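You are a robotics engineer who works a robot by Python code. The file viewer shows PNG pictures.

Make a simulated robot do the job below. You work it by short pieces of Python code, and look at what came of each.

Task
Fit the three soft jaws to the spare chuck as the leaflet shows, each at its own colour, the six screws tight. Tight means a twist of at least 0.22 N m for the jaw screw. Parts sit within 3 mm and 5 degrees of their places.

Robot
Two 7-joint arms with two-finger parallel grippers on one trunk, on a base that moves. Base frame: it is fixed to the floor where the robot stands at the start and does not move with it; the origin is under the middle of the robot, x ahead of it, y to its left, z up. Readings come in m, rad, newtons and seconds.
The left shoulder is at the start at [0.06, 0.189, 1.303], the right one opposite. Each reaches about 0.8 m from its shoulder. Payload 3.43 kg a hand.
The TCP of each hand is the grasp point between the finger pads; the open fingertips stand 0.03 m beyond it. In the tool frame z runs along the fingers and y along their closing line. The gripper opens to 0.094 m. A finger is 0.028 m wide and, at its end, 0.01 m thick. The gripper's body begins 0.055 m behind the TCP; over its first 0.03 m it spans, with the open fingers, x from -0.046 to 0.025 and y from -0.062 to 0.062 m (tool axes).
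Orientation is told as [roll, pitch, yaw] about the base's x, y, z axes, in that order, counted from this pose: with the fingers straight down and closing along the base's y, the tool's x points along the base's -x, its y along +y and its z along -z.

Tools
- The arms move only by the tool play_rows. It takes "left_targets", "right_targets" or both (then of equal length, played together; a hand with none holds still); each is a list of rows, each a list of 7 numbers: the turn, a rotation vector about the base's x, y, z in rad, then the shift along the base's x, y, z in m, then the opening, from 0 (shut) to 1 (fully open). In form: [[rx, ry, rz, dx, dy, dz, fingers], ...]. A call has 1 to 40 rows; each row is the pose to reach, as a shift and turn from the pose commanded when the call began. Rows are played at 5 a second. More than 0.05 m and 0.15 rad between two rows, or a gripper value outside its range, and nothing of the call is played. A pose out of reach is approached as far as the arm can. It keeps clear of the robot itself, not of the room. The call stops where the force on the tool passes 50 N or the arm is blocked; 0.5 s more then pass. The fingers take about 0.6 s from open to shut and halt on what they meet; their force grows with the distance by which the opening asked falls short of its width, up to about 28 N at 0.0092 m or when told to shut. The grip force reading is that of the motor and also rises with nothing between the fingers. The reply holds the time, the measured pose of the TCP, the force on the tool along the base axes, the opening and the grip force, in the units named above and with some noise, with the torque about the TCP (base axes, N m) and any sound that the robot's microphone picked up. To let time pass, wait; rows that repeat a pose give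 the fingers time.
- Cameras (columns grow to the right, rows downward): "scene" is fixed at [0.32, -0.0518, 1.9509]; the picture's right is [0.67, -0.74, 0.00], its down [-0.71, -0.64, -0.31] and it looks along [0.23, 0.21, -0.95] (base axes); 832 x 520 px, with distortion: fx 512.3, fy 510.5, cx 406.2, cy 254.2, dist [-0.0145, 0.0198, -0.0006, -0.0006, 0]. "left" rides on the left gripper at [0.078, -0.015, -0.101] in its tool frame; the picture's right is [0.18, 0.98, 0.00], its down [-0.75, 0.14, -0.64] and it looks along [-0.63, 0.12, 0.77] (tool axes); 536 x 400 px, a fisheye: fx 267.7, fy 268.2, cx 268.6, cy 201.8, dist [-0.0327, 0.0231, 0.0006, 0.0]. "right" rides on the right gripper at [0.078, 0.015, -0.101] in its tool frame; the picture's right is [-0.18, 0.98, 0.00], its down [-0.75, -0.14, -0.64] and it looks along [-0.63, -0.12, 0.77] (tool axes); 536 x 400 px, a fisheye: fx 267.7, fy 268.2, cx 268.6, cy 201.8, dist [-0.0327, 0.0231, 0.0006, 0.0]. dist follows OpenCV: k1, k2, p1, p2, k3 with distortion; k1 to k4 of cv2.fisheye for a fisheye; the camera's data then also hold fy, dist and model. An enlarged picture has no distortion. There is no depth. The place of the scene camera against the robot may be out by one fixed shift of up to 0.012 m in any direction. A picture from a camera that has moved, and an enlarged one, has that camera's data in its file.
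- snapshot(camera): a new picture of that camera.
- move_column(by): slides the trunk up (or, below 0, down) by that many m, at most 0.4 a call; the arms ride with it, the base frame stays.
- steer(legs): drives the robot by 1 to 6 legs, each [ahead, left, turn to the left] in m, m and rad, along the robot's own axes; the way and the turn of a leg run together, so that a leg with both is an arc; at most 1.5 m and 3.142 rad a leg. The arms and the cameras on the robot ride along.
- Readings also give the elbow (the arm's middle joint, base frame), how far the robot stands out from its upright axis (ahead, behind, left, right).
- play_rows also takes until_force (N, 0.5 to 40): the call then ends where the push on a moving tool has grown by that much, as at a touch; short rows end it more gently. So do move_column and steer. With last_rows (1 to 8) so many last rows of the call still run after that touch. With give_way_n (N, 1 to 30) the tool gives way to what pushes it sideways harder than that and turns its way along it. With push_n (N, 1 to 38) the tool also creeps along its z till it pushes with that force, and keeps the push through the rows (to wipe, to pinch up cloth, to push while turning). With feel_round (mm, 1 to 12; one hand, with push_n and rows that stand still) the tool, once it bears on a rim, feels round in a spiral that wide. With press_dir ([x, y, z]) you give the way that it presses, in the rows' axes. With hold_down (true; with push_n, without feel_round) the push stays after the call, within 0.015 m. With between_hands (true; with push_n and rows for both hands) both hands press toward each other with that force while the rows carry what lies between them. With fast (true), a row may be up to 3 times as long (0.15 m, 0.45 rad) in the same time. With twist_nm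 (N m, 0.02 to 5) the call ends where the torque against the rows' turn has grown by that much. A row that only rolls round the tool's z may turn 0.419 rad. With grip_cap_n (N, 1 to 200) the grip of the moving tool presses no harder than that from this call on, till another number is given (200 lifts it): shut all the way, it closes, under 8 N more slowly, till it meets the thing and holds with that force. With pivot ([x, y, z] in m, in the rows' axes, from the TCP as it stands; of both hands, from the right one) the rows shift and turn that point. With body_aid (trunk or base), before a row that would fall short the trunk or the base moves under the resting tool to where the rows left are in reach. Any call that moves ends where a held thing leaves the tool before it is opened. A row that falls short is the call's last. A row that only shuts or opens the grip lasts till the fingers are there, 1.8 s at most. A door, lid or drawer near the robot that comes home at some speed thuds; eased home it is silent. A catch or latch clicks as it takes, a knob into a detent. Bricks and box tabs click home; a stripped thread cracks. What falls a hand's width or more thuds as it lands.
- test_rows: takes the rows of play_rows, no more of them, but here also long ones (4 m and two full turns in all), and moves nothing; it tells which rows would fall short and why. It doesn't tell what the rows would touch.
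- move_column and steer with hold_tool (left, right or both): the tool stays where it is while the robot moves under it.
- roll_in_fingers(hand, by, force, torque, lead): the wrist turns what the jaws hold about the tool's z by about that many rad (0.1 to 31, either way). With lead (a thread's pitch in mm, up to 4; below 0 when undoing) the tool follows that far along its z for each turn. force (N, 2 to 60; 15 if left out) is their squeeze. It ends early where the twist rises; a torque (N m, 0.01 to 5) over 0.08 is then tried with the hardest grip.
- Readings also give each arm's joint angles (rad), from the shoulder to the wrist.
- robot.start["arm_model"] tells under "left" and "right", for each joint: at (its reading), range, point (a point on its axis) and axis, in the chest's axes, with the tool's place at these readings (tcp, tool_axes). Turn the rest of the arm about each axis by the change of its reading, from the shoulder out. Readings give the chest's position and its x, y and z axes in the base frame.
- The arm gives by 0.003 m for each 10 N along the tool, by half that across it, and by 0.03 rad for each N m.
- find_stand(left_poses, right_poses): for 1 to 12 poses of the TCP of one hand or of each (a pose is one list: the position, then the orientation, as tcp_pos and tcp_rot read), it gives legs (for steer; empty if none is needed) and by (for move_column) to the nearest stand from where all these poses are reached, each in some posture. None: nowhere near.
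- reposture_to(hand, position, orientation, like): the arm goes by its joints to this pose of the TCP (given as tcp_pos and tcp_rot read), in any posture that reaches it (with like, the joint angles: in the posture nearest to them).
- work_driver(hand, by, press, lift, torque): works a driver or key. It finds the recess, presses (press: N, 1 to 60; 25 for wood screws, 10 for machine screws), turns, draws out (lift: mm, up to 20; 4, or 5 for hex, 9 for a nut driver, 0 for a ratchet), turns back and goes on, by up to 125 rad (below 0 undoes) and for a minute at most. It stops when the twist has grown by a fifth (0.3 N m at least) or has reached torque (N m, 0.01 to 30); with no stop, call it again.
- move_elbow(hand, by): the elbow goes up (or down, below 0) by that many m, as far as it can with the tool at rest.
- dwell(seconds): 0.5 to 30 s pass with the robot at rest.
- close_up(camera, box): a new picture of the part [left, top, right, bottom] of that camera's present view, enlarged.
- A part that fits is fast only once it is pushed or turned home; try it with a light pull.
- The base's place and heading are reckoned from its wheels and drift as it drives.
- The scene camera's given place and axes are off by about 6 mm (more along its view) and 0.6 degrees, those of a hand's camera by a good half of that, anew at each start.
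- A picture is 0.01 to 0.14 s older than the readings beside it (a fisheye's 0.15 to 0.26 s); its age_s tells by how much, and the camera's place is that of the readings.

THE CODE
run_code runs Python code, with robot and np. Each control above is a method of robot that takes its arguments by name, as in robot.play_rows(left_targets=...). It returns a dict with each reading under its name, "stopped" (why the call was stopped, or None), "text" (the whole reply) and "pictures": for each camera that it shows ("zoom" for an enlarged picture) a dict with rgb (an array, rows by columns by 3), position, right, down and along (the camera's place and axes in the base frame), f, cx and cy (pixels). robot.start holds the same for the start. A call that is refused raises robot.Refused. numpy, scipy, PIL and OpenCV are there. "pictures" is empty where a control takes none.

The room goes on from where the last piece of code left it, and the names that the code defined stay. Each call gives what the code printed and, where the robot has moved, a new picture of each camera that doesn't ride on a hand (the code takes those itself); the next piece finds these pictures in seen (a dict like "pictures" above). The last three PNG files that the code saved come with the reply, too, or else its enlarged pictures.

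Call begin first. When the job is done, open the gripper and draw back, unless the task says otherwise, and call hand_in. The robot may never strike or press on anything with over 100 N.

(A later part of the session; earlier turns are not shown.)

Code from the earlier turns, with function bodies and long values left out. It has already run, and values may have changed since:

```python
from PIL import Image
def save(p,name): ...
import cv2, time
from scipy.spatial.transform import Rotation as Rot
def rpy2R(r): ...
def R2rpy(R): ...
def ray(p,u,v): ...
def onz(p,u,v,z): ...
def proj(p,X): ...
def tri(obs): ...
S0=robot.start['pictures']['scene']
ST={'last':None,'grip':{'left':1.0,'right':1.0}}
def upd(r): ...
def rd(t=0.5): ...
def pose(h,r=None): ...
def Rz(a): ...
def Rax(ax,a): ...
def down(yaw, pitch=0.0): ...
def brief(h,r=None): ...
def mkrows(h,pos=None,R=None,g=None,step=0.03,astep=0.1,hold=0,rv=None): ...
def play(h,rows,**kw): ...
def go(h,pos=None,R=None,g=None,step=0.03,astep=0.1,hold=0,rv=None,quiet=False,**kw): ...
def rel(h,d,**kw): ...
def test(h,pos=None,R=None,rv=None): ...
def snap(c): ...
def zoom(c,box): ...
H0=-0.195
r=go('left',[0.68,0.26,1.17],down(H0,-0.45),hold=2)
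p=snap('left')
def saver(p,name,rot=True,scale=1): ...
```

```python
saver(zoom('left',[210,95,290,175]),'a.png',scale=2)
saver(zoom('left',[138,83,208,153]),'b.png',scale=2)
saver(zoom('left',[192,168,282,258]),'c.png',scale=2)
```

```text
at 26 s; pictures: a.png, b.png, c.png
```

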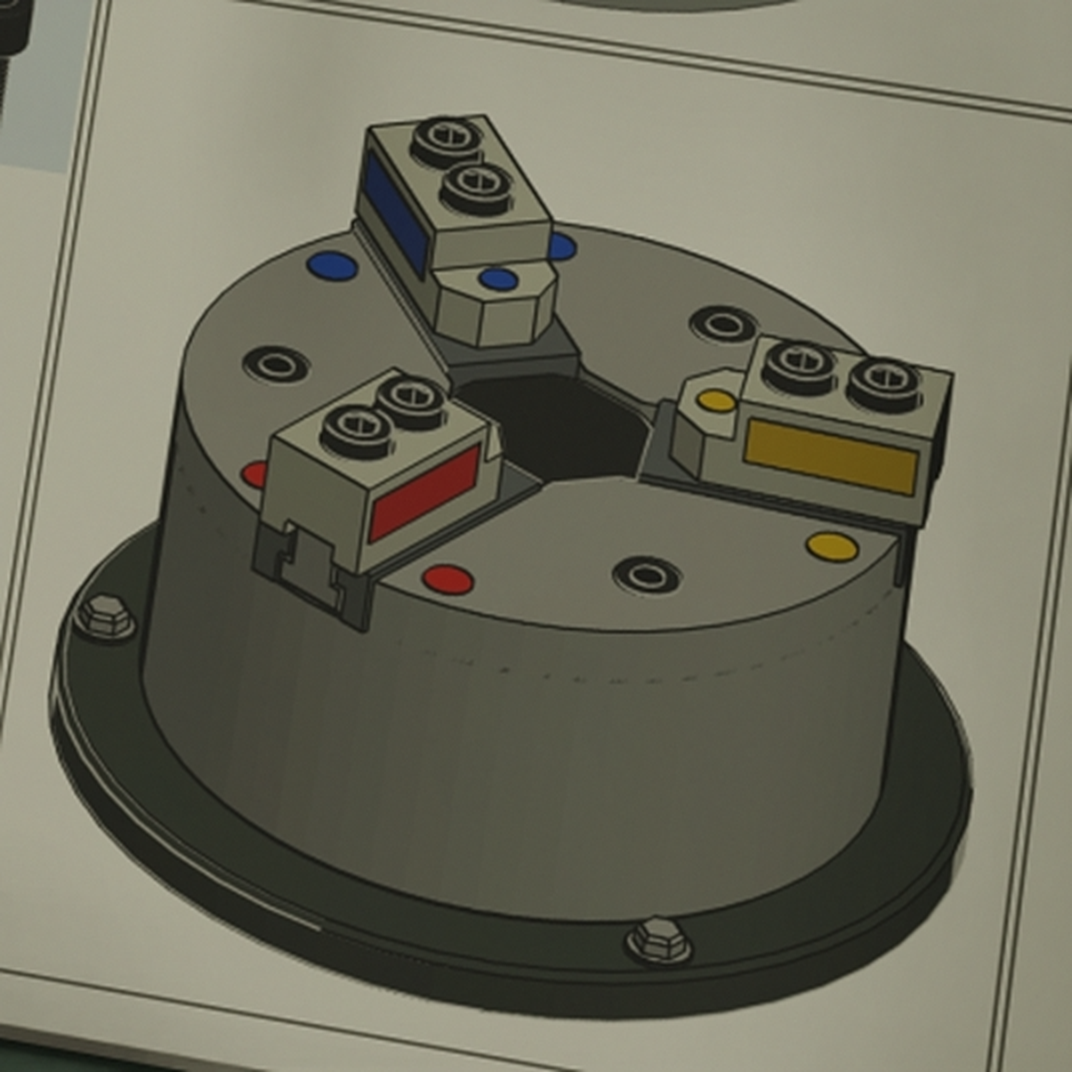

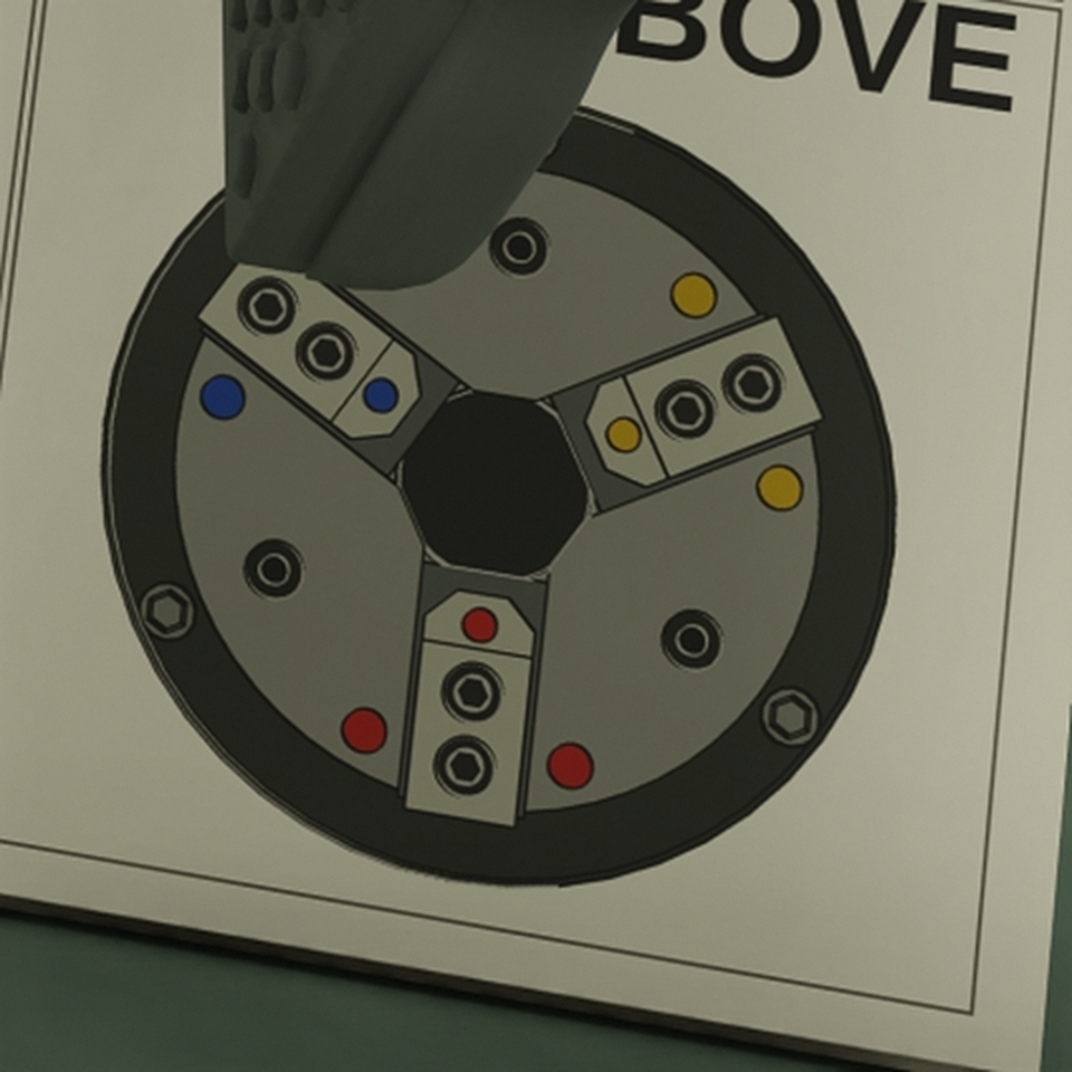

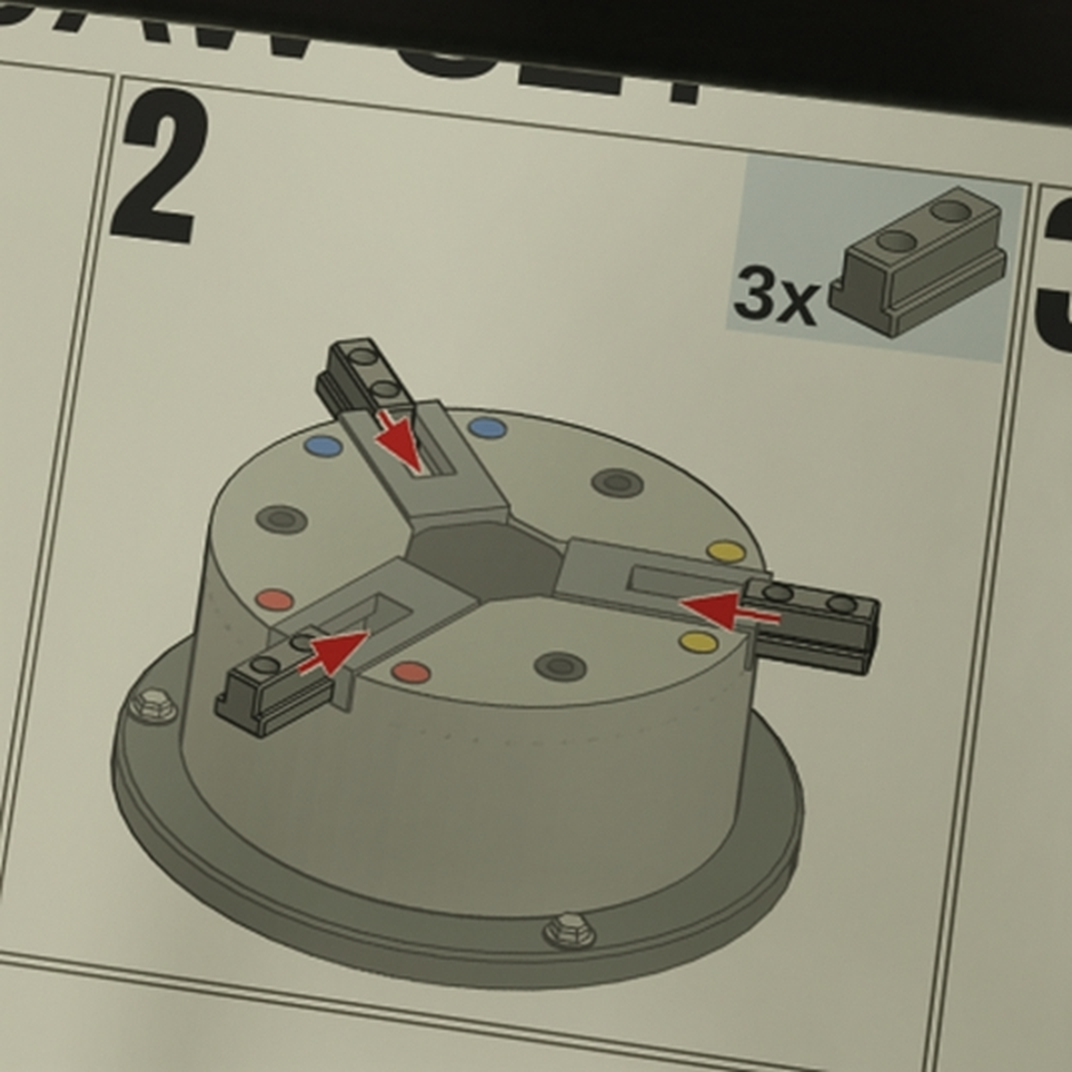

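```python
CAL=[]
def zoom_at(c,X,size,p=None,sz=None):
    """enlarge around world point X, covering about size metres"""
    p=p or snap(c)
    u,v=proj(p,X)[0]
    dist=np.linalg.norm(np.array(X)-p['position'])
    s=max(sz or 0,size/dist*p['f'],40)/2
    W,Hh=p['rgb'].shape[1],p['rgb'].shape[0]
    box=[max(0,u-s),max(0,v-s),min(W,u+s),min(Hh,v+s)]
    return zoom(c,box)
def blobs(p,col):
    im=cv2.GaussianBlur(p['rgb'].astype(np.float32),(0,0),1.0)
    r,g,b=im[...,0],im[...,1],im[...,2]; s=r+g+b+30
    sc={'r':(r-np.maximum(g,b))/s,'y':(np.minimum(r,g)-b)/s*(r>g),'b':(b-np.maximum(r,g))/s}[col]
    th={'r':0.15,'y':0.17,'b':0.08}[col]
    n,lab,st,cen=cv2.connectedComponentsWithStats((sc>th).astype(np.uint8))
    out=[]
    for i in range(1,n):
        if st[i,4]<25: continue
        m=lab==i
        x,y,w,h=st[i,:4]
        if x<2 or y<2 or x+w>im.shape[1]-2 or y+h>im.shape[0]-2: continue
        ys,xs=np.nonzero(m); C=np.cov(xs,ys); ev=np.linalg.eigvalsh(C)
        fill=m.sum()/(4*np.pi*np.sqrt(max(ev[0]*ev[1],1e-6)))
        out.append((xs.mean(),ys.mean(),int(m.sum()),fill,np.sqrt(ev[0]/ev[1])))
    return out
C0=np.array([0.635,-0.035,0.965])
r=go('left',[0.66,0.1,1.15],down(H0))
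r=go('left',C0+[0.02,0,0.13],down(H0),hold=2); brief('left')
p=snap('left'); z=zoom_at('left',C0,0.22,p)
save(p,'a.png'); saver(z,'b.png',rot=False,scale=2)
for c in 'ryb': print(c,[(np.round(b,2),onz(z,b[0],b[1],0.965)) for b in blobs(z,c)])
```

```text
left pos [ 0.6518 -0.0351  1.0957] rot [-0.005  0.003 -0.195] F [0.3, -0.6, -0.1] [-0.02, -0.59, -0.31] T [0.0, 0.02, 0.01] w 0.094 gf 0.0 stop None
r [(array([195.96,  89.26, 906.  ,   1.  ,   0.71]), array([ 0.56  , -0.0635,  0.965 ])), (array([334.29, 122.22, 828.  ,   1.  ,   0.74]), array([ 0.5707, -0.0063,  0.965 ]))]
y [(array([ 88.93, 290.72, 469.  ,   1.  ,   0.77]), array([ 0.6361, -0.1288,  0.965 ])), (array([146.42, 386.33, 294.  ,   0.99,   0.86]), array([ 0.6909, -0.1093,  0.965 ]))]
b [(array([377.34, 342.55, 361.  ,   1.  ,   0.84]), array([0.6653, 0.0268, 0.965 ])), (array([306.71, 411.68, 252.  ,   1.  ,   0.87]), array([ 0.7095, -0.011 ,  0.965 ]))]
at 30 s; pictures: scene, a.png, b.png
```

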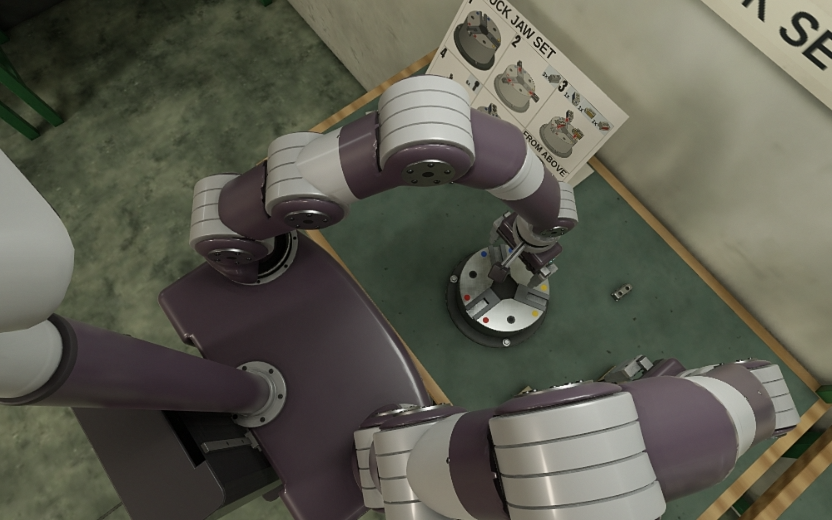

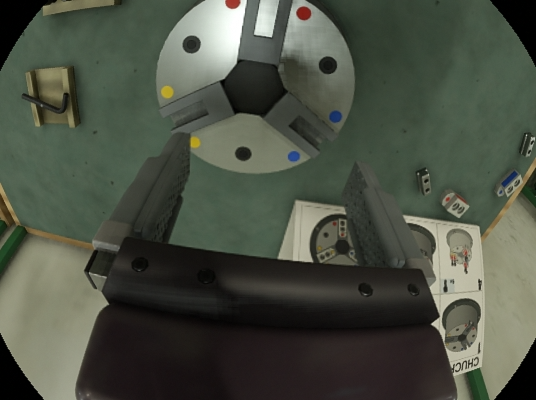

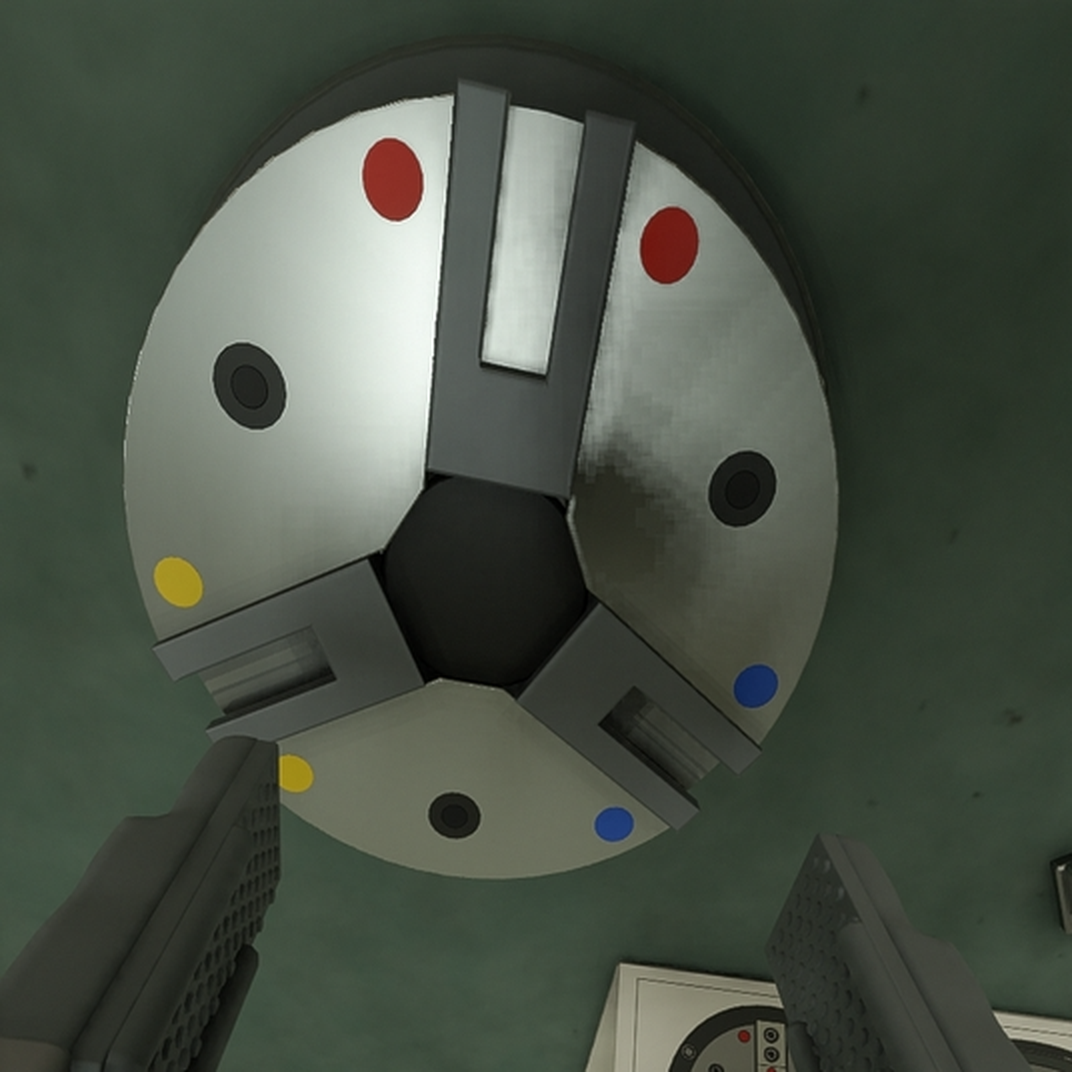

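```python
from scipy.optimize import least_squares
DOTS={'r1':[0.56,-0.0635],'r2':[0.5707,-0.0063],'y1':[0.6361,-0.1288],'y2':[0.6909,-0.1093],'b1':[0.6653,0.0268],'b2':[0.7095,-0.011]}
DOTS={k:np.r_[v,0.965] for k,v in DOTS.items()}
def rays_pin(p,uv):
    uv=np.asarray(uv,float)
    d=np.outer((uv[:,0]-p['cx'])/p['f'],p['right'])+np.outer((uv[:,1]-p['cy'])/p.get('fy',p['f']),p['down'])+np.array(p['along'])
    return d
def onz_many(p,uv,z):
    d=rays_pin(p,uv); o=np.array(p['position']); return o+d*((z-o[2])/d[:,2])[:,None]
def fitcircle(P):
    A=np.c_[2*P[:,0],2*P[:,1],np.ones(len(P))]; s=np.linalg.lstsq(A,(P[:,:2]**2).sum(1),rcond=None)[0]
    r=np.sqrt(s[2]+s[0]**2+s[1]**2); res=np.hypot(P[:,0]-s[0],P[:,1]-s[1])-r
    return s[:2],r,res
def finddot(z,col,X):
    im=cv2.GaussianBlur(z['rgb'].astype(np.float32),(0,0),1.5)
    r,g,b=im[...,0],im[...,1],im[...,2]; s=r+g+b+30
    sc={'r':(r-np.maximum(g,b))/s,'y':(np.minimum(r,g)-b)/s*(r>g),'b':(b-np.maximum(r,g))/s}[col]
    th={'r':0.15,'y':0.17,'b':0.08}[col]
    cs,_=cv2.findContours((sc>th).astype(np.uint8),cv2.RETR_EXTERNAL,cv2.CHAIN_APPROX_NONE)
    best=None
    for c in cs:
        if len(c)<30: continue
        P=onz_many(z,c[:,0,:],X[2]); cen,rad,res=fitcircle(P)
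        if np.linalg.norm(cen-X[:2])<0.015 and 0.003<rad<0.008 and res.std()<0.00012 and np.abs(res).max()<0.0004:
            best=(np.r_[cen,X[2]],rad,res.std())
    return best
def calview(h):
    rd(0.5); p=snap(h); got={}
    for k,X in DOTS.items():
        u,v=proj(p,X)[0]
        if not(15<u<520 and 8<v<250): continue
        z=zoom_at(h,X,0.04,p)
        f=finddot(z,k[0],X)
        if f is not None:
            d=f[0]-z['position']; M=np.array([z['right'],z['down'],z['along']]).T
            c=np.linalg.solve(M,d); got[k]=c/np.linalg.norm(c)
    CAL.append(dict(h=h,pos=np.array(p['position']),M=np.array([p['right'],p['down'],p['along']]).T,obs=got,tcp=pose(h),r=ST['last']))
    print(h,pose(h)[0],ST['last'][h+'_tcp_rot'],list(got))
Cc=np.array([0.639,-0.048,0.965])
t0=time.time()
calview('left')
for yaw,pit,off,hh in [(-0.2,0,-0.02,0.09),(0.6,0,-0.02,0.15),(1.3,0,0.0,0.10),(1.9,0,-0.02,0.10),(1.9,0.3,-0.03,0.12)]:
    pos=Cc+Rz(yaw)@[off,0,0]+[0,0,hh]
    t=test('left',pos,down(yaw,pit))
    if 'every row' not in t: print(yaw,t); continue
    go('left',pos,down(yaw,pit),hold=1); calview('left')
print(time.time()-t0)
```

```text
left [ 0.6532 -0.0372  1.0957] [-0.005, 0.003, -0.195] ['r2', 'y1', 'b1', 'b2']
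left [ 0.6198 -0.0411  1.054 ] [0.004, 0.001, -0.204] ['r1', 'r2', 'y2', 'b2']
left [ 0.6239 -0.0581  1.1146] [-0.001, -0.002, 0.6] ['r1', 'r2', 'y1', 'y2', 'b1', 'b2']
left [ 0.6377 -0.0498  1.0645] [-0.001, 0.001, 1.296] ['r1', 'y1', 'y2', 'b1', 'b2']
left [ 0.6452 -0.0668  1.0649] [0.002, -0.006, 1.901] ['r2', 'y1', 'y2', 'b1']
left [ 0.6493 -0.0769  1.0858] [-0.001, 0.304, 1.904] ['r2', 'y1', 'y2', 'b1']
70.1862211227417
at 42 s; pictures: scene, 109_zoom.png, 110_zoom.png, 111_zoom.png
```

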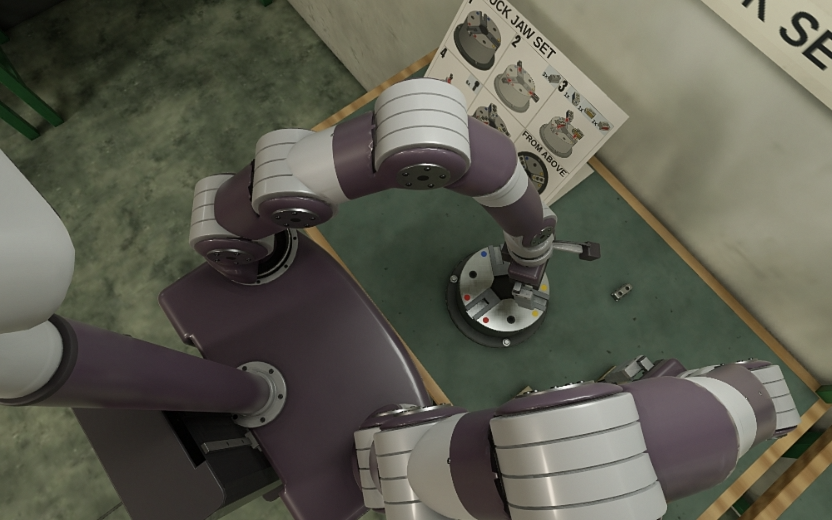

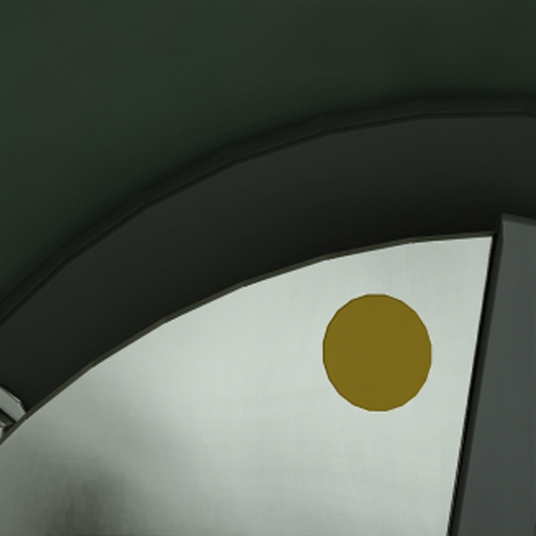

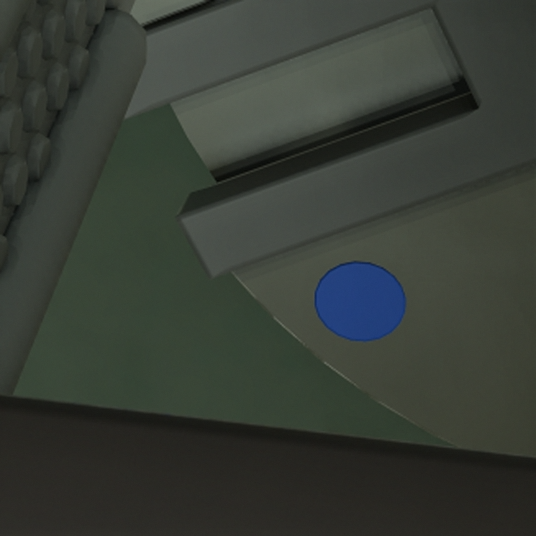

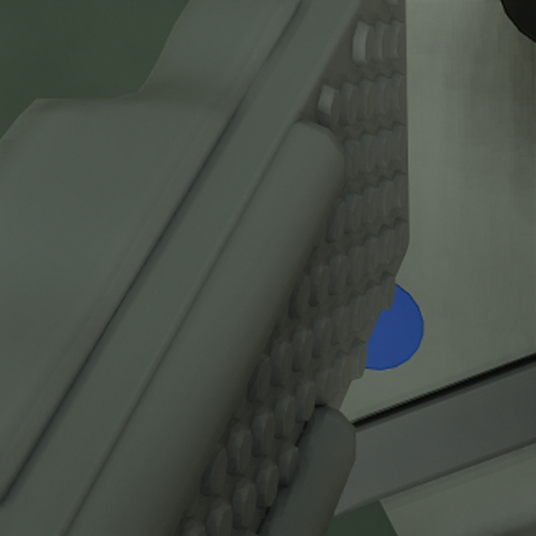

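```python
def blank(): Image.new('RGB',(8,8)).save('z.png')
for yaw,pit,off,hh in [(-0.2,-0.35,-0.0,0.12),(-1.0,0,-0.02,0.17),(-1.6,0,0.0,0.09),(-2.3,0,-0.02,0.11),(-2.3,0.3,-0.04,0.10),(-3.1,0,-0.02,0.13),(-1.0,-0.3,0.0,0.09)]:
    pos=Cc+Rz(yaw)@[off,0,0]+[0,0,hh]
    t=test('left',pos,down(yaw,pit))
    if 'every row' not in t: print(yaw,t); continue
    go('left',pos,down(yaw,pit),hold=3); calview('left')
def solve_cal(views,hands):
    keys=list(DOTS)
    def unpack(x): return {h:x[6*i:6*i+6] for i,h in enumerate(hands)},{k:x[6*len(hands)+3*i:6*len(hands)+3*i+3] for i,k in enumerate(keys)}
    def res(x):
        cs,P=unpack(x); out=[]
        for v in views:
            c=cs[v['h']]; M=v['M']@Rot.from_rotvec(c[:3]).as_matrix(); o=v['pos']+v['M']@c[3:]
            for k,d in v['obs'].items():
                w=M@d; w/=np.linalg.norm(w); e=P[k]-o; out+=list(e-w*(e@w))
        for h in hands: out+=list(cs[h][:3]*0.01)+list(cs[h][3:]*0.03)
        return np.array(out)*1000
    x0=np.r_[np.zeros(6*len(hands)),np.concatenate([DOTS[k] for k in keys])]
    s=least_squares(res,x0); cs,P=unpack(s.x)
    cov=np.linalg.inv(s.jac.T@s.jac)*np.mean(s.fun**2)*1.5
    print('rms mm',np.sqrt(np.mean(s.fun**2)),'max',np.abs(s.fun).max()); print('sd',np.sqrt(np.diag(cov))[:6*len(hands)+3]*1000)
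    return cs,P,s
cs,Pd,s=solve_cal(CAL,['left']); print(cs); print(Pd); blank()
```

```text
left [ 0.6404 -0.0486  1.0837] [-0.002, -0.352, -0.202] ['y1', 'y2', 'b1', 'b2']
left [ 0.6266 -0.0291  1.1371] [0.001, -0.001, -0.999] ['r1', 'r2', 'y1', 'y2', 'b1', 'b2']
left [ 0.6395 -0.0501  1.0537] [0.003, 0.003, -1.603] ['r1', 'r2', 'y1', 'y2', 'b1', 'b2']
left [ 0.6514 -0.032   1.0753] [-0.008, -0.003, -2.295] ['r1', 'b1', 'b2']
left [ 0.6673 -0.019   1.067 ] [0.008, 0.301, -2.297] ['y2', 'b1', 'b2']
left [ 0.6582 -0.0464  1.0936] [-0.002, -0.001, -3.102] []
left [ 0.6393 -0.0489  1.0541] [0.001, -0.294, -1.005] ['r1', 'y1', 'y2', 'b1', 'b2']
rms mm 0.5296750089841551 max 1.8286147645395976
sd [2.8739 3.0947 3.2487 0.7109 0.9701 0.8531 0.5976 0.4313 1.3429]
{'left': array([-0.001 , -0.0069,  0.0149, -0.0011, -0.0026, -0.0035])}
{'r1': array([ 0.5557, -0.0644,  0.9736]), 'r2': array([ 0.567 , -0.0092,  0.9733]), 'y1': array([ 0.6282, -0.1287,  0.9727]), 'y2': array([ 0.6812, -0.1113,  0.9734]), 'b1': array([0.6586, 0.021 , 0.9737]), 'b2': array([ 0.7004, -0.0162,  0.9741])}
at 66 s; pictures: scene, z.png
```

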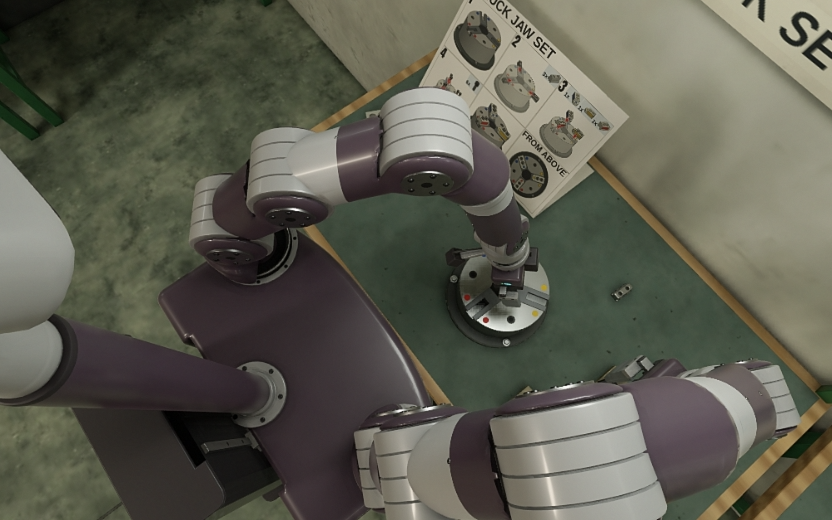

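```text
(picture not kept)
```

```python
def showres(views,cs,P):
    for v in views:
        c=cs[v['h']]; M=v['M']@Rot.from_rotvec(c[:3]).as_matrix(); o=v['pos']+v['M']@c[3:]
        out=[]
        for k,d in v['obs'].items():
            w=M@d; X=o+w*(P[k][2]-o[2])/w[2]; out.append((k,np.round((X-P[k])[:2]*1000,2).tolist()))
        tp,tR=v['tcp']
        print(v['h'],v['r'][v['h']+'_tcp_rot'],tR.T@(v['pos']-tp),v['r']['robot x, y, heading'],v['r']['chest position']); print('    ',out)
showres(CAL,cs,Pd)
```

```text
left [-0.005, 0.003, -0.195] [ 0.0764 -0.0134 -0.1008] [0.2614, 0.1013, -0.195] [0.2613, 0.1008, 1.3035]
     [('r2', [0.7, 1.58]), ('y1', [0.86, 1.56]), ('b1', [1.18, 2.04]), ('b2', [1.16, 1.88])]
left [0.004, 0.001, -0.204] [ 0.0759 -0.0171 -0.1008] [0.2614, 0.1013, -0.195] [0.2611, 0.1007, 1.3035]
     [('r1', [0.72, -0.88]), ('r2', [0.61, -1.32]), ('y2', [0.4, -0.27]), ('b2', [0.45, -0.8])]
left [-0.001, -0.002, 0.6] [ 0.0792 -0.0166 -0.101 ] [0.2614, 0.1013, -0.195] [0.261, 0.1007, 1.3035]
     [('r1', [0.46, 0.37]), ('r2', [0.43, 0.38]), ('y1', [0.36, 0.44]), ('y2', [0.22, 0.68]), ('b1', [0.72, 0.63]), ('b2', [0.47, 0.23])]
left [-0.001, 0.001, 1.296] [ 0.0794 -0.014  -0.1023] [0.2614, 0.1013, -0.195] [0.2612, 0.1007, 1.3035]
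     [('r1', [-0.45, -0.5]), ('y1', [-0.37, -0.53]), ('y2', [-0.35, -0.29]), ('b1', [-0.25, -0.47]), ('b2', [-0.37, -0.97])]
left [0.002, -0.006, 1.901] [ 0.0793 -0.0146 -0.102 ] [0.2614, 0.1013, -0.195] [0.2612, 0.1006, 1.3035]
     [('r2', [0.1, -1.03]), ('y1', [0.3, -0.93]), ('y2', [0.61, -0.63]), ('b1', [0.63, -1.36])]
left [-0.001, 0.304, 1.904] [ 0.0786 -0.014  -0.1012] [0.2614, 0.1013, -0.195] [0.2612, 0.1009, 1.3035]
     [('r2', [-0.33, 0.1]), ('y1', [-0.33, 0.15]), ('y2', [-0.03, 0.46]), ('b1', [0.09, 0.03])]
left [-0.002, -0.352, -0.202] [ 0.0774 -0.0164 -0.1024] [0.2614, 0.1013, -0.195] [0.261, 0.1007, 1.3035]
     [('y1', [0.4, -0.85]), ('y2', [0.26, -0.19]), ('b1', [0.21, -0.46]), ('b2', [0.16, -0.42])]
left [0.001, -0.001, -0.999] [ 0.0758 -0.0171 -0.0992] [0.2614, 0.1013, -0.195] [0.2611, 0.1009, 1.3035]
     [('r1', [-0.78, 0.34]), ('r2', [-0.93, -0.44]), ('y1', [-1.14, 0.25]), ('y2', [-1.34, 0.64]), ('b1', [-1.25, -0.21]), ('b2', [-1.42, 0.05])]
left [0.003, 0.003, -1.603] [ 0.077  -0.0154 -0.1019] [0.2614, 0.1013, -0.195] [0.2612, 0.1007, 1.3035]
     [('r1', [-0.15, 1.19]), ('r2', [-0.41, 0.58]), ('y1', [-0.46, 0.42]), ('y2', [-0.31, 1.04]), ('b1', [-0.5, 1.02]), ('b2', [-0.42, 1.17])]
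left [-0.008, -0.003, -2.295] [ 0.0766 -0.0142 -0.1016] [0.2614, 0.1013, -0.195] [0.2612, 0.1008, 1.3035]
     [('r1', [-0.36, -0.41]), ('b1', [-0.47, -0.25]), ('b2', [-0.3, -0.11])]
left [0.008, 0.301, -2.297] [ 0.0763 -0.0137 -0.102 ] [0.2614, 0.1013, -0.195] [0.2612, 0.1007, 1.3035]
     [('y2', [-0.03, -1.46]), ('b1', [-0.07, -0.9]), ('b2', [0.23, -0.9])]
left [-0.002, -0.001, -3.102] [ 0.0772 -0.0135 -0.1003] [0.2614, 0.1013, -0.195] [0.2613, 0.1008, 1.3035]
     []
left [0.001, -0.294, -1.005] [ 0.077  -0.0158 -0.1009] [0.2614, 0.1013, -0.195] [0.2611, 0.1009, 1.3035]
     [('r1', [0.55, 0.0]), ('y1', [0.67, -0.67]), ('y2', [0.64, -0.03]), ('b1', [0.15, -0.38]), ('b2', [0.25, -0.11])]
at 66 s; pictures: none, as the robot has not moved
```

```python
AM=robot.start['arm_model']
def fk(h,r,q=None):
    m=AM[h]; q=np.array(r[h+'_joint angles'] if q is None else q)-np.array(m['at'])
    R=np.eye(3); t=np.zeros(3)
    for i in range(7):
        Ri=Rax(m['axis'][i],q[i]); pi=np.array(m['point'][i]); ti=pi-Ri@pi
        t=R@ti+t; R=R@Ri
    pt=R@np.array(m['tcp'])+t; Rt=R@np.array(m['tool_axes']).T
    A=np.array(r['chest axes']).T
    if abs(np.arctan2(A[1,0],A[0,0])-r['robot x, y, heading'][2])>0.1: A=A.T
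    return A@pt+np.array(r['chest position']),A@Rt
for v in CAL:
    tp,tR=v['tcp']; fp,fR=fk('left',v['r'])
    print('tcp-fk',(tp-fp)*1000,Rot.from_matrix(tR@fR.T).as_rotvec()*1000,' cam in fk',fR.T@(v['pos']-fp)*1000,Rot.from_matrix(fR.T@v['M']).as_rotvec()*1000)
for mode in ('tcp','fk'):
    V=[]
    for v in CAL:
        tp,tR=v['tcp'] if mode=='tcp' else fk('left',v['r'])
        Mn=CAL[0]['tcp'][1].T@CAL[0]['M']
        V.append(dict(v,pos=tp+tR@[0.078,-0.015,-0.101],M=tR@Mn))
    c_,P_,s_=solve_cal(V,['left']); print(mode,c_,P_)
```

```text
tcp-fk [ 1.3419 -1.6922 -0.7064] [-1.0305  1.1212 -0.1105]  cam in fk [  74.7103  -14.6652 -100.1802] [-579.2659 -479.3172 1327.5817]
tcp-fk [ 1.1784  0.0167 -1.6416] [-0.8502  2.124   0.4514]  cam in fk [ 74.5713 -16.7831 -99.3137] [-579.9724 -479.7589 1324.7215]
tcp-fk [ 2.695   1.1267 -1.3501] [0.6423 1.2564 0.7875]  cam in fk [ 76.2233 -17.3438 -99.7187] [-581.4643 -481.3008 1326.1039]
tcp-fk [ 2.6617 -1.2396 -1.9299] [-1.3067  1.4639 -0.9072]  cam in fk [  79.7158  -16.9756 -100.4897] [-579.2851 -481.5052 1325.5972]
tcp-fk [ 1.6722 -0.4684 -2.0182] [ 0.9838  1.3628 -1.6346]  cam in fk [ 80.4632 -15.988  -99.8719] [-579.361  -481.4691 1327.2459]
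tcp-fk [ 2.4843 -0.8295 -1.5856] [-1.0739 -0.4537 -0.9819]  cam in fk [ 79.5649 -16.0636 -99.2902] [-579.2135 -481.3862 1324.7876]
tcp-fk [ 2.1006 -1.0613 -2.3333] [ 0.2127 -0.9733 -1.504 ]  cam in fk [ 76.1582 -16.871  -99.3847] [-580.1382 -482.7891 1325.0777]
tcp-fk [ 1.6085  0.4006 -0.6663] [-3.1094  2.6376 -2.002 ]  cam in fk [ 75.3799 -14.981  -98.4945] [-577.2824 -482.2112 1326.5424]
tcp-fk [ 1.446  -0.4528 -2.1765] [-0.2899  2.7897 -4.15  ]  cam in fk [ 76.7229 -13.3273 -99.7425] [-576.4856 -481.5431 1326.1991]
tcp-fk [ 1.0038 -0.765  -1.6124] [-1.0525  2.8085 -2.2134]  cam in fk [ 76.9926 -12.6499 -99.8331] [-580.2417 -482.3692 1325.1635]
tcp-fk [ 2.8252 -1.4785 -0.4833] [-2.0586  0.6641  0.3153]  cam in fk [  77.0633  -10.6876 -101.1023] [-581.97   -480.974  1323.9963]
tcp-fk [ 1.948  -0.5853 -0.9996] [-0.8653  1.7881 -2.1974]  cam in fk [ 79.3219 -12.6945 -99.1033] [-581.6341 -481.5996 1327.8423]
tcp-fk [ 2.4224 -1.1985 -1.435 ] [-1.249   2.2475 -2.0698]  cam in fk [ 75.2459 -13.9841 -98.8738] [-578.6803 -483.949  1323.844 ]
rms mm 0.3923947235314787 max 1.400370040800486
sd [2.1141 2.2643 2.4223 0.5168 0.7122 0.6332 0.4459 0.3202 1.0005]
tcp {'left': array([ 0.0043, -0.013 ,  0.008 ,  0.0004, -0.0003, -0.003 ])} {'r1': array([ 0.5561, -0.063 ,  0.9749]), 'r2': array([ 0.567 , -0.0085,  0.9739]), 'y1': array([ 0.6283, -0.1272,  0.9745]), 'y2': array([ 0.6811, -0.1094,  0.9744]), 'b1': array([0.6586, 0.0216, 0.9746]), 'b2': array([ 0.7001, -0.0153,  0.9748])}
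rms mm 0.22977310012828378 max 0.807049036212753
sd [1.2338 1.3281 1.4015 0.3067 0.4206 0.3696 0.259  0.1878 0.5848]
fk {'left': array([-0.0013, -0.006 ,  0.0003, -0.0009, -0.0029, -0.0033])} {'r1': array([ 0.5537, -0.064 ,  0.9729]), 'r2': array([ 0.5642, -0.0087,  0.9732]), 'y1': array([ 0.6271, -0.1277,  0.9731]), 'y2': array([ 0.6803, -0.1092,  0.9732]), 'b1': array([0.6562, 0.0233, 0.9729]), 'b2': array([ 0.6989, -0.0137,  0.973 ])}
at 66 s; pictures: none, as the robot has not moved
```

```python
MOUNT={}
MN={'left':CAL[0]['tcp'][1].T@CAL[0]['M']}
pr=snap('right'); MN['right']=rpy2R(ST['last']['right_tcp_rot']).T@np.array([pr['right'],pr['down'],pr['along']]).T
def ortho(M): u,_,vt=np.linalg.svd(M); return u@vt
MN={h:ortho(M) for h,M in MN.items()}
ON={'left':np.array([0.078,-0.015,-0.101]),'right':np.array([0.078,0.015,-0.101])}
def pose(h,r=None): return fk(h,r or ST['last'])
def fkviews(views):
    V=[]
    for v in views:
        tp,tR=fk(v['h'],v['r']); V.append(dict(v,pos=tp+tR@ON[v['h']],M=tR@MN[v['h']],tcp=(tp,tR)))
    return V
def setmount(cs):
    for h,c in cs.items(): MOUNT[h]=(ON[h]+MN[h]@c[3:],MN[h]@Rot.from_rotvec(c[:3]).as_matrix())
cs,Pd,s=solve_cal(fkviews(CAL),['left']); setmount(cs); MOUNT['right']=(ON['right'],MN['right'])
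DOTS=dict(Pd); print(MOUNT)
def fixcam(c,p):
    if c=='scene': return p
    p=dict(p); tp,tR=pose(c); o,M=MOUNT[c]; M=tR@M
    p['given']=(p['position'],p['right'],p['down'],p['along'])
    p['position']=tp+tR@o; p['right'],p['down'],p['along']=M.T; p['tcp']=(tp,tR); p['cam']=c
    return p
def snap(c): return fixcam(c,robot.snapshot(camera=c)['pictures'][c])
def zoom(c,box): return fixcam(c,robot.close_up(camera=c,box=[int(round(b)) for b in box])['pictures']['zoom'])
FISH=dict(f=267.7,fy=268.2,cx=268.6,cy=201.8,dist=np.array([-0.0327,0.0231,0.0006,0.0]),model='fisheye')
def camnow(c):
    p=dict(FISH); tp,tR=pose(c); o,M=MOUNT[c]; M=tR@M
    p['position']=tp+tR@o; p['right'],p['down'],p['along']=M.T
    return p
def zoom_at(c,X,size,p=None):
    p=camnow(c) if c!='scene' else S0
    u,v=proj(p,X)[0]; dist=np.linalg.norm(np.array(X)-p['position'])
    s=max(size/dist*p['f'],30)/2
    W,Hh=(536,400) if c!='scene' else (832,520)
    u=np.clip(u,s,W-s); v=np.clip(v,s,Hh-s)
    return zoom(c,[u-s,v-s,u+s,v+s])
def calview(h):
    rd(0.6); p=camnow(h); got={}
    for k,X in DOTS.items():
        u,v=proj(p,X)[0]
        if not(15<u<520 and 5<v<240): continue
        z=zoom_at(h,X,0.04)
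        f=finddot(z,k[0],X)
        if f is not None:
            d=f[0]-z['position']; M=np.array([z['right'],z['down'],z['along']]).T
            c=np.linalg.solve(M,d); got[k]=c/np.linalg.norm(c)
    CAL.append(dict(h=h,obs=got,r=ST['last']))
    print(h,pose(h)[0],ST['last'][h+'_tcp_rot'],list(got))
go('left',[0.64,0.1,1.15],down(H0)); go('left',[0.62,0.40,1.12],down(H0),hold=1)
Cc=np.mean(list(DOTS.values()),0); print(Cc)
go('right',[0.6,-0.15,1.15],down(H0))
for yaw,pit,off,hh in [(-0.2,0,-0.02,0.10),(0.6,0,-0.02,0.16),(1.3,0,0.0,0.09),(1.9,0,-0.02,0.12),(1.9,0.3,-0.03,0.11),(2.8,0,-0.02,0.12),(0.8,-0.3,0.0,0.09)]:
    pos=Cc+Rz(yaw)@[off,0,0]+[0,0,hh]
    t=test('right',pos,down(yaw,pit))
    if 'every row' not in t: print(yaw,t); continue
    go('right',pos,down(yaw,pit),hold=3); calview('right')
blank()
```

```text
rms mm 0.22975833881593866 max 0.8080516871695267
sd [1.2338 1.3281 1.4014 0.3067 0.4206 0.3696 0.259  0.1877 0.5848]
{'left': (array([ 0.0821, -0.0166, -0.1016]), array([[ 0.1788, -0.754 , -0.6321],
       [ 0.9839,  0.1381,  0.1136],
       [ 0.0017, -0.6422,  0.7666]])), 'right': (array([ 0.078,  0.015, -0.101]), array([[-0.1821, -0.7542, -0.6309],
       [ 0.9833, -0.1404, -0.1161],
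       [-0.001 , -0.6415,  0.7671]]))}
[ 0.6301 -0.05    0.973 ]
right [ 0.6105 -0.0453  1.0722] [-0.004, 0.005, -0.2] ['r1', 'r2', 'y2', 'b2']
right [ 0.6143 -0.0625  1.1337] [0.0, -0.006, 0.6] ['r1', 'r2', 'y1', 'y2', 'b1', 'b2']
right [ 0.6292 -0.0494  1.0637] [0.002, 0.002, 1.299] ['r1', 'y1', 'y2', 'b1', 'b2']
right [ 0.637  -0.0688  1.0937] [0.003, -0.003, 1.904] ['r2', 'y1', 'y2', 'b1', 'b2']
right [ 0.64   -0.0792  1.0823] [-0.002, 0.302, 1.901] ['r2', 'y1', 'y2', 'b2']
right [ 0.6483 -0.0557  1.0924] [0.002, -0.004, 2.798] ['r1', 'r2', 'y1', 'y2', 'b1', 'b2']
right [ 0.6304 -0.0522  1.0637] [0.003, -0.3, 0.797] ['r2', 'y1', 'y2', 'b1', 'b2']
at 95 s; pictures: scene, z.png
```

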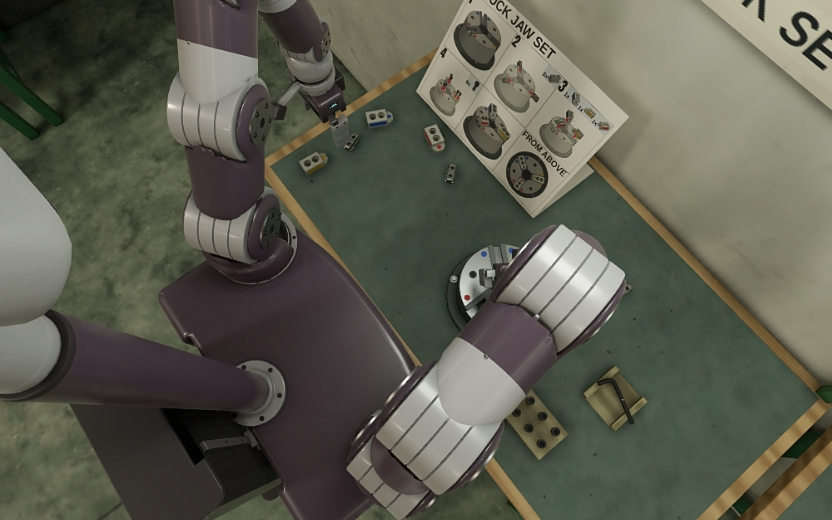

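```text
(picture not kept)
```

```python
for yaw,pit,off,hh in [(-0.2,-0.35,-0.0,0.12),(-1.0,0,-0.02,0.15),(-1.6,0,0.0,0.08),(-2.3,0,-0.02,0.11),(-2.0,0.3,-0.04,0.10),(-0.6,0,-0.03,0.07)]:
    pos=Cc+Rz(yaw)@[off,0,0]+[0,0,hh]
    t=test('right',pos,down(yaw,pit))
    if 'every row' not in t: print(yaw,t); continue
    go('right',pos,down(yaw,pit),hold=3); calview('right')
csr,Pr,s=solve_cal(fkviews([v for v in CAL if v['h']=='right']),['right']); print(csr,Pr)
for k in Pr: print(k,(Pr[k]-Pd[k])*1000)
showres(fkviews([v for v in CAL if v['h']=='right']),csr,Pr)
showres(fkviews([v for v in CAL if v['h']=='left']),cs,Pd)
blank()
```

```text
right [ 0.6315 -0.0485  1.0932] [-0.003, -0.349, -0.199] ['y1', 'y2', 'b1', 'b2']
-1.0 right hand would fall short: row 7, 8, 9 (row 7: joint 5 at its end (1 is at the shoulder); short by 0.005 m and 0.105 rad; another posture of the arm reaches the last pose; with body_aid the robot looks for a place from which the rows are in reach)
-1.6 right hand would fall short: row 13, 14, 15 (row 13: joint 5 at its end (1 is at the shoulder); short by 0.002 m and 0.087 rad; another posture of the arm reaches the last pose; with body_aid the robot looks for a place from which the rows are in reach)
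-2.3 right hand would fall short: row 18, 19, 20, 21, 22 (row 18: joint 5 at its end (1 is at the shoulder); short by 0.001 m and 0.087 rad; another posture of the arm reaches the last pose; with body_aid the robot looks for a place from which the rows are in reach)
-2.0 right hand would fall short: row 8, 9, 10, 11, 12, 13, 14, 15, 16, 17, 18, 19 (row 8: joint 5 at its end (1 is at the shoulder); short by 0.001 m and 0.052 rad; another posture of the arm reaches the last pose; with body_aid the robot looks for a place from which the rows are in reach)
-0.6 right hand would fall short: row 6 (row 6: joint 5 at its end (1 is at the shoulder); short by 0.01 m and 0.087 rad; another posture of the arm reaches the last pose; with body_aid the robot looks for a place from which the rows are in reach)
rms mm 0.28501683514862475 max 1.0283561559489667
sd [2.1187 2.1367 2.1716 0.5358 0.7684 0.7823 0.515  0.2774 1.2386]
{'right': array([-0.0001, -0.0002,  0.0028,  0.0016, -0.0001, -0.0058])} {'r1': array([ 0.5548, -0.0652,  0.9719]), 'r2': array([ 0.5653, -0.0098,  0.972 ]), 'y1': array([ 0.6289, -0.1285,  0.9726]), 'y2': array([ 0.682 , -0.1098,  0.9725]), 'b1': array([0.6571, 0.0223, 0.9727]), 'b2': array([ 0.6999, -0.0142,  0.9725])}
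r1 [ 1.0737 -1.2012 -0.9227]
r2 [ 1.0713 -1.0606 -1.1119]
y1 [ 1.7318 -0.8132 -0.5554]
y2 [ 1.7166 -0.62   -0.7052]
b1 [ 0.9383 -1.0011 -0.2723]
b2 [ 0.9746 -0.5454 -0.4761]
right [-0.004, 0.005, -0.2] [ 0.078  0.015 -0.101] [0.2614, 0.1013, -0.195] [0.2624, 0.103, 1.2978]
     [('r1', [-0.05, 0.12]), ('r2', [-0.22, 0.32]), ('y2', [-0.3, 0.18]), ('b2', [-0.25, 0.25])]
right [0.0, -0.006, 0.6] [ 0.078  0.015 -0.101] [0.2614, 0.1013, -0.195] [0.2624, 0.1029, 1.2978]
     [('r1', [0.32, -0.16]), ('r2', [0.14, -0.27]), ('y1', [-0.3, 0.02]), ('y2', [-0.37, -0.12]), ('b1', [-0.31, -0.43]), ('b2', [-0.38, -0.45])]
right [0.002, 0.002, 1.299] [ 0.078  0.015 -0.101] [0.2614, 0.1013, -0.195] [0.2625, 0.103, 1.2978]
     [('r1', [-0.35, 0.08]), ('y1', [-0.55, 0.01]), ('y2', [-0.5, -0.05]), ('b1', [-0.57, -0.06]), ('b2', [-0.52, -0.08])]
right [0.003, -0.003, 1.904] [ 0.078  0.015 -0.101] [0.2614, 0.1013, -0.195] [0.2625, 0.1029, 1.2978]
     [('r2', [-0.21, 0.43]), ('y1', [-0.1, 0.28]), ('y2', [-0.1, 0.38]), ('b1', [-0.13, 0.43]), ('b2', [-0.08, 0.41])]
right [-0.002, 0.302, 1.901] [ 0.078  0.015 -0.101] [0.2614, 0.1013, -0.195] [0.2624, 0.103, 1.2978]
     [('r2', [-0.12, 0.23]), ('y1', [-0.05, 0.1]), ('y2', [0.03, 0.12]), ('b2', [0.0, 0.15])]
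right [0.002, -0.004, 2.798] [ 0.078  0.015 -0.101] [0.2614, 0.1013, -0.195] [0.2625, 0.1029, 1.2978]
     [('r1', [0.1, -0.02]), ('r2', [-0.07, -0.01]), ('y1', [0.19, 0.17]), ('y2', [0.05, 0.15]), ('b1', [0.03, 0.1]), ('b2', [-0.02, 0.1])]
right [0.003, -0.3, 0.797] [ 0.078  0.015 -0.101] [0.2614, 0.1013, -0.195] [0.2632, 0.1017, 1.3016]
     [('r2', [0.3, -0.68]), ('y1', [0.14, -0.97]), ('y2', [0.36, -1.02]), ('b1', [0.2, -0.85]), ('b2', [0.39, -0.91])]
right [-0.003, -0.349, -0.199] [ 0.078  0.015 -0.101] [0.2614, 0.1013, -0.195] [0.2631, 0.1029, 1.2971]
     [('y1', [0.78, 0.33]), ('y2', [0.92, 0.29]), ('b1', [0.73, 0.63]), ('b2', [0.84, 0.42])]
left [-0.005, 0.003, -0.195] [ 0.078 -0.015 -0.101] [0.2614, 0.1013, -0.195] [0.2613, 0.1008, 1.3035]
     [('r2', [-0.02, -0.08]), ('y1', [0.02, -0.16]), ('b1', [0.12, -0.12]), ('b2', [0.14, -0.12])]
left [0.004, 0.001, -0.204] [ 0.078 -0.015 -0.101] [0.2614, 0.1013, -0.195] [0.2611, 0.1007, 1.3035]
     [('r1', [0.07, 0.02]), ('r2', [0.17, 0.12]), ('y2', [0.44, -0.25]), ('b2', [0.63, -0.05])]
left [-0.001, -0.002, 0.6] [ 0.078 -0.015 -0.101] [0.2614, 0.1013, -0.195] [0.261, 0.1007, 1.3035]
     [('r1', [-0.28, -0.36]), ('r2', [-0.12, -0.41]), ('y1', [-0.41, -0.32]), ('y2', [-0.33, -0.5]), ('b1', [-0.03, -0.45]), ('b2', [-0.22, -0.5])]
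left [-0.001, 0.001, 1.296] [ 0.078 -0.015 -0.101] [0.2614, 0.1013, -0.195] [0.2612, 0.1007, 1.3035]
     [('r1', [0.02, 0.34]), ('y1', [-0.02, 0.43]), ('y2', [-0.16, 0.24]), ('b1', [0.04, 0.22]), ('b2', [-0.24, 0.11])]
left [0.002, -0.006, 1.901] [ 0.078 -0.015 -0.101] [0.2614, 0.1013, -0.195] [0.2612, 0.1006, 1.3035]
     [('r2', [0.03, -0.2]), ('y1', [0.36, -0.23]), ('y2', [0.32, -0.22]), ('b1', [0.02, -0.11])]
left [-0.001, 0.304, 1.904] [ 0.078 -0.015 -0.101] [0.2614, 0.1013, -0.195] [0.2612, 0.1009, 1.3035]
     [('r2', [-0.65, 0.33]), ('y1', [-0.65, 0.16]), ('y2', [-0.58, 0.01]), ('b1', [-0.55, 0.09])]
left [-0.002, -0.352, -0.202] [ 0.078 -0.015 -0.101] [0.2614, 0.1013, -0.195] [0.261, 0.1007, 1.3035]
     [('y1', [0.16, -0.23]), ('y2', [0.23, -0.31]), ('b1', [0.14, -0.54]), ('b2', [0.09, -0.42])]
left [0.001, -0.001, -0.999] [ 0.078 -0.015 -0.101] [0.2614, 0.1013, -0.195] [0.2611, 0.1009, 1.3035]
     [('r1', [0.18, 0.06]), ('r2', [0.26, 0.16]), ('y1', [0.25, 0.22]), ('y2', [0.34, 0.08]), ('b1', [0.19, -0.02]), ('b2', [0.11, 0.03])]
left [0.003, 0.003, -1.603] [ 0.078 -0.015 -0.101] [0.2614, 0.1013, -0.195] [0.2612, 0.1007, 1.3035]
     [('r1', [0.03, -0.15]), ('r2', [0.27, 0.13]), ('y1', [0.31, -0.19]), ('y2', [0.51, -0.25]), ('b1', [0.22, 0.06]), ('b2', [0.22, 0.04])]
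left [-0.008, -0.003, -2.295] [ 0.078 -0.015 -0.101] [0.2614, 0.1013, -0.195] [0.2612, 0.1008, 1.3035]
     [('r1', [-0.05, -0.09]), ('b1', [0.26, 0.05]), ('b2', [0.16, 0.05])]
left [0.008, 0.301, -2.297] [ 0.078 -0.015 -0.101] [0.2614, 0.1013, -0.195] [0.2612, 0.1007, 1.3035]
     [('y2', [-0.48, 1.01]), ('b1', [-0.48, 0.81]), ('b2', [-0.64, 0.84])]
left [-0.002, -0.001, -3.102] [ 0.078 -0.015 -0.101] [0.2614, 0.1013, -0.195] [0.2613, 0.1008, 1.3035]
     []
left [0.001, -0.294, -1.005] [ 0.078 -0.015 -0.101] [0.2614, 0.1013, -0.195] [0.2611, 0.1009, 1.3035]
     [('r1', [-0.05, 0.21]), ('y1', [-0.04, 0.35]), ('y2', [0.06, 0.15]), ('b1', [0.02, -0.02]), ('b2', [-0.04, -0.0])]
at 99 s; pictures: scene, z.png
```

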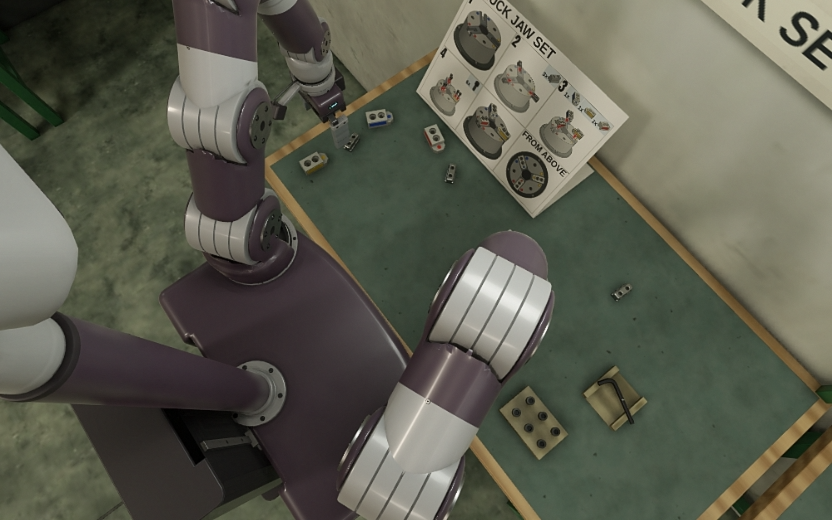

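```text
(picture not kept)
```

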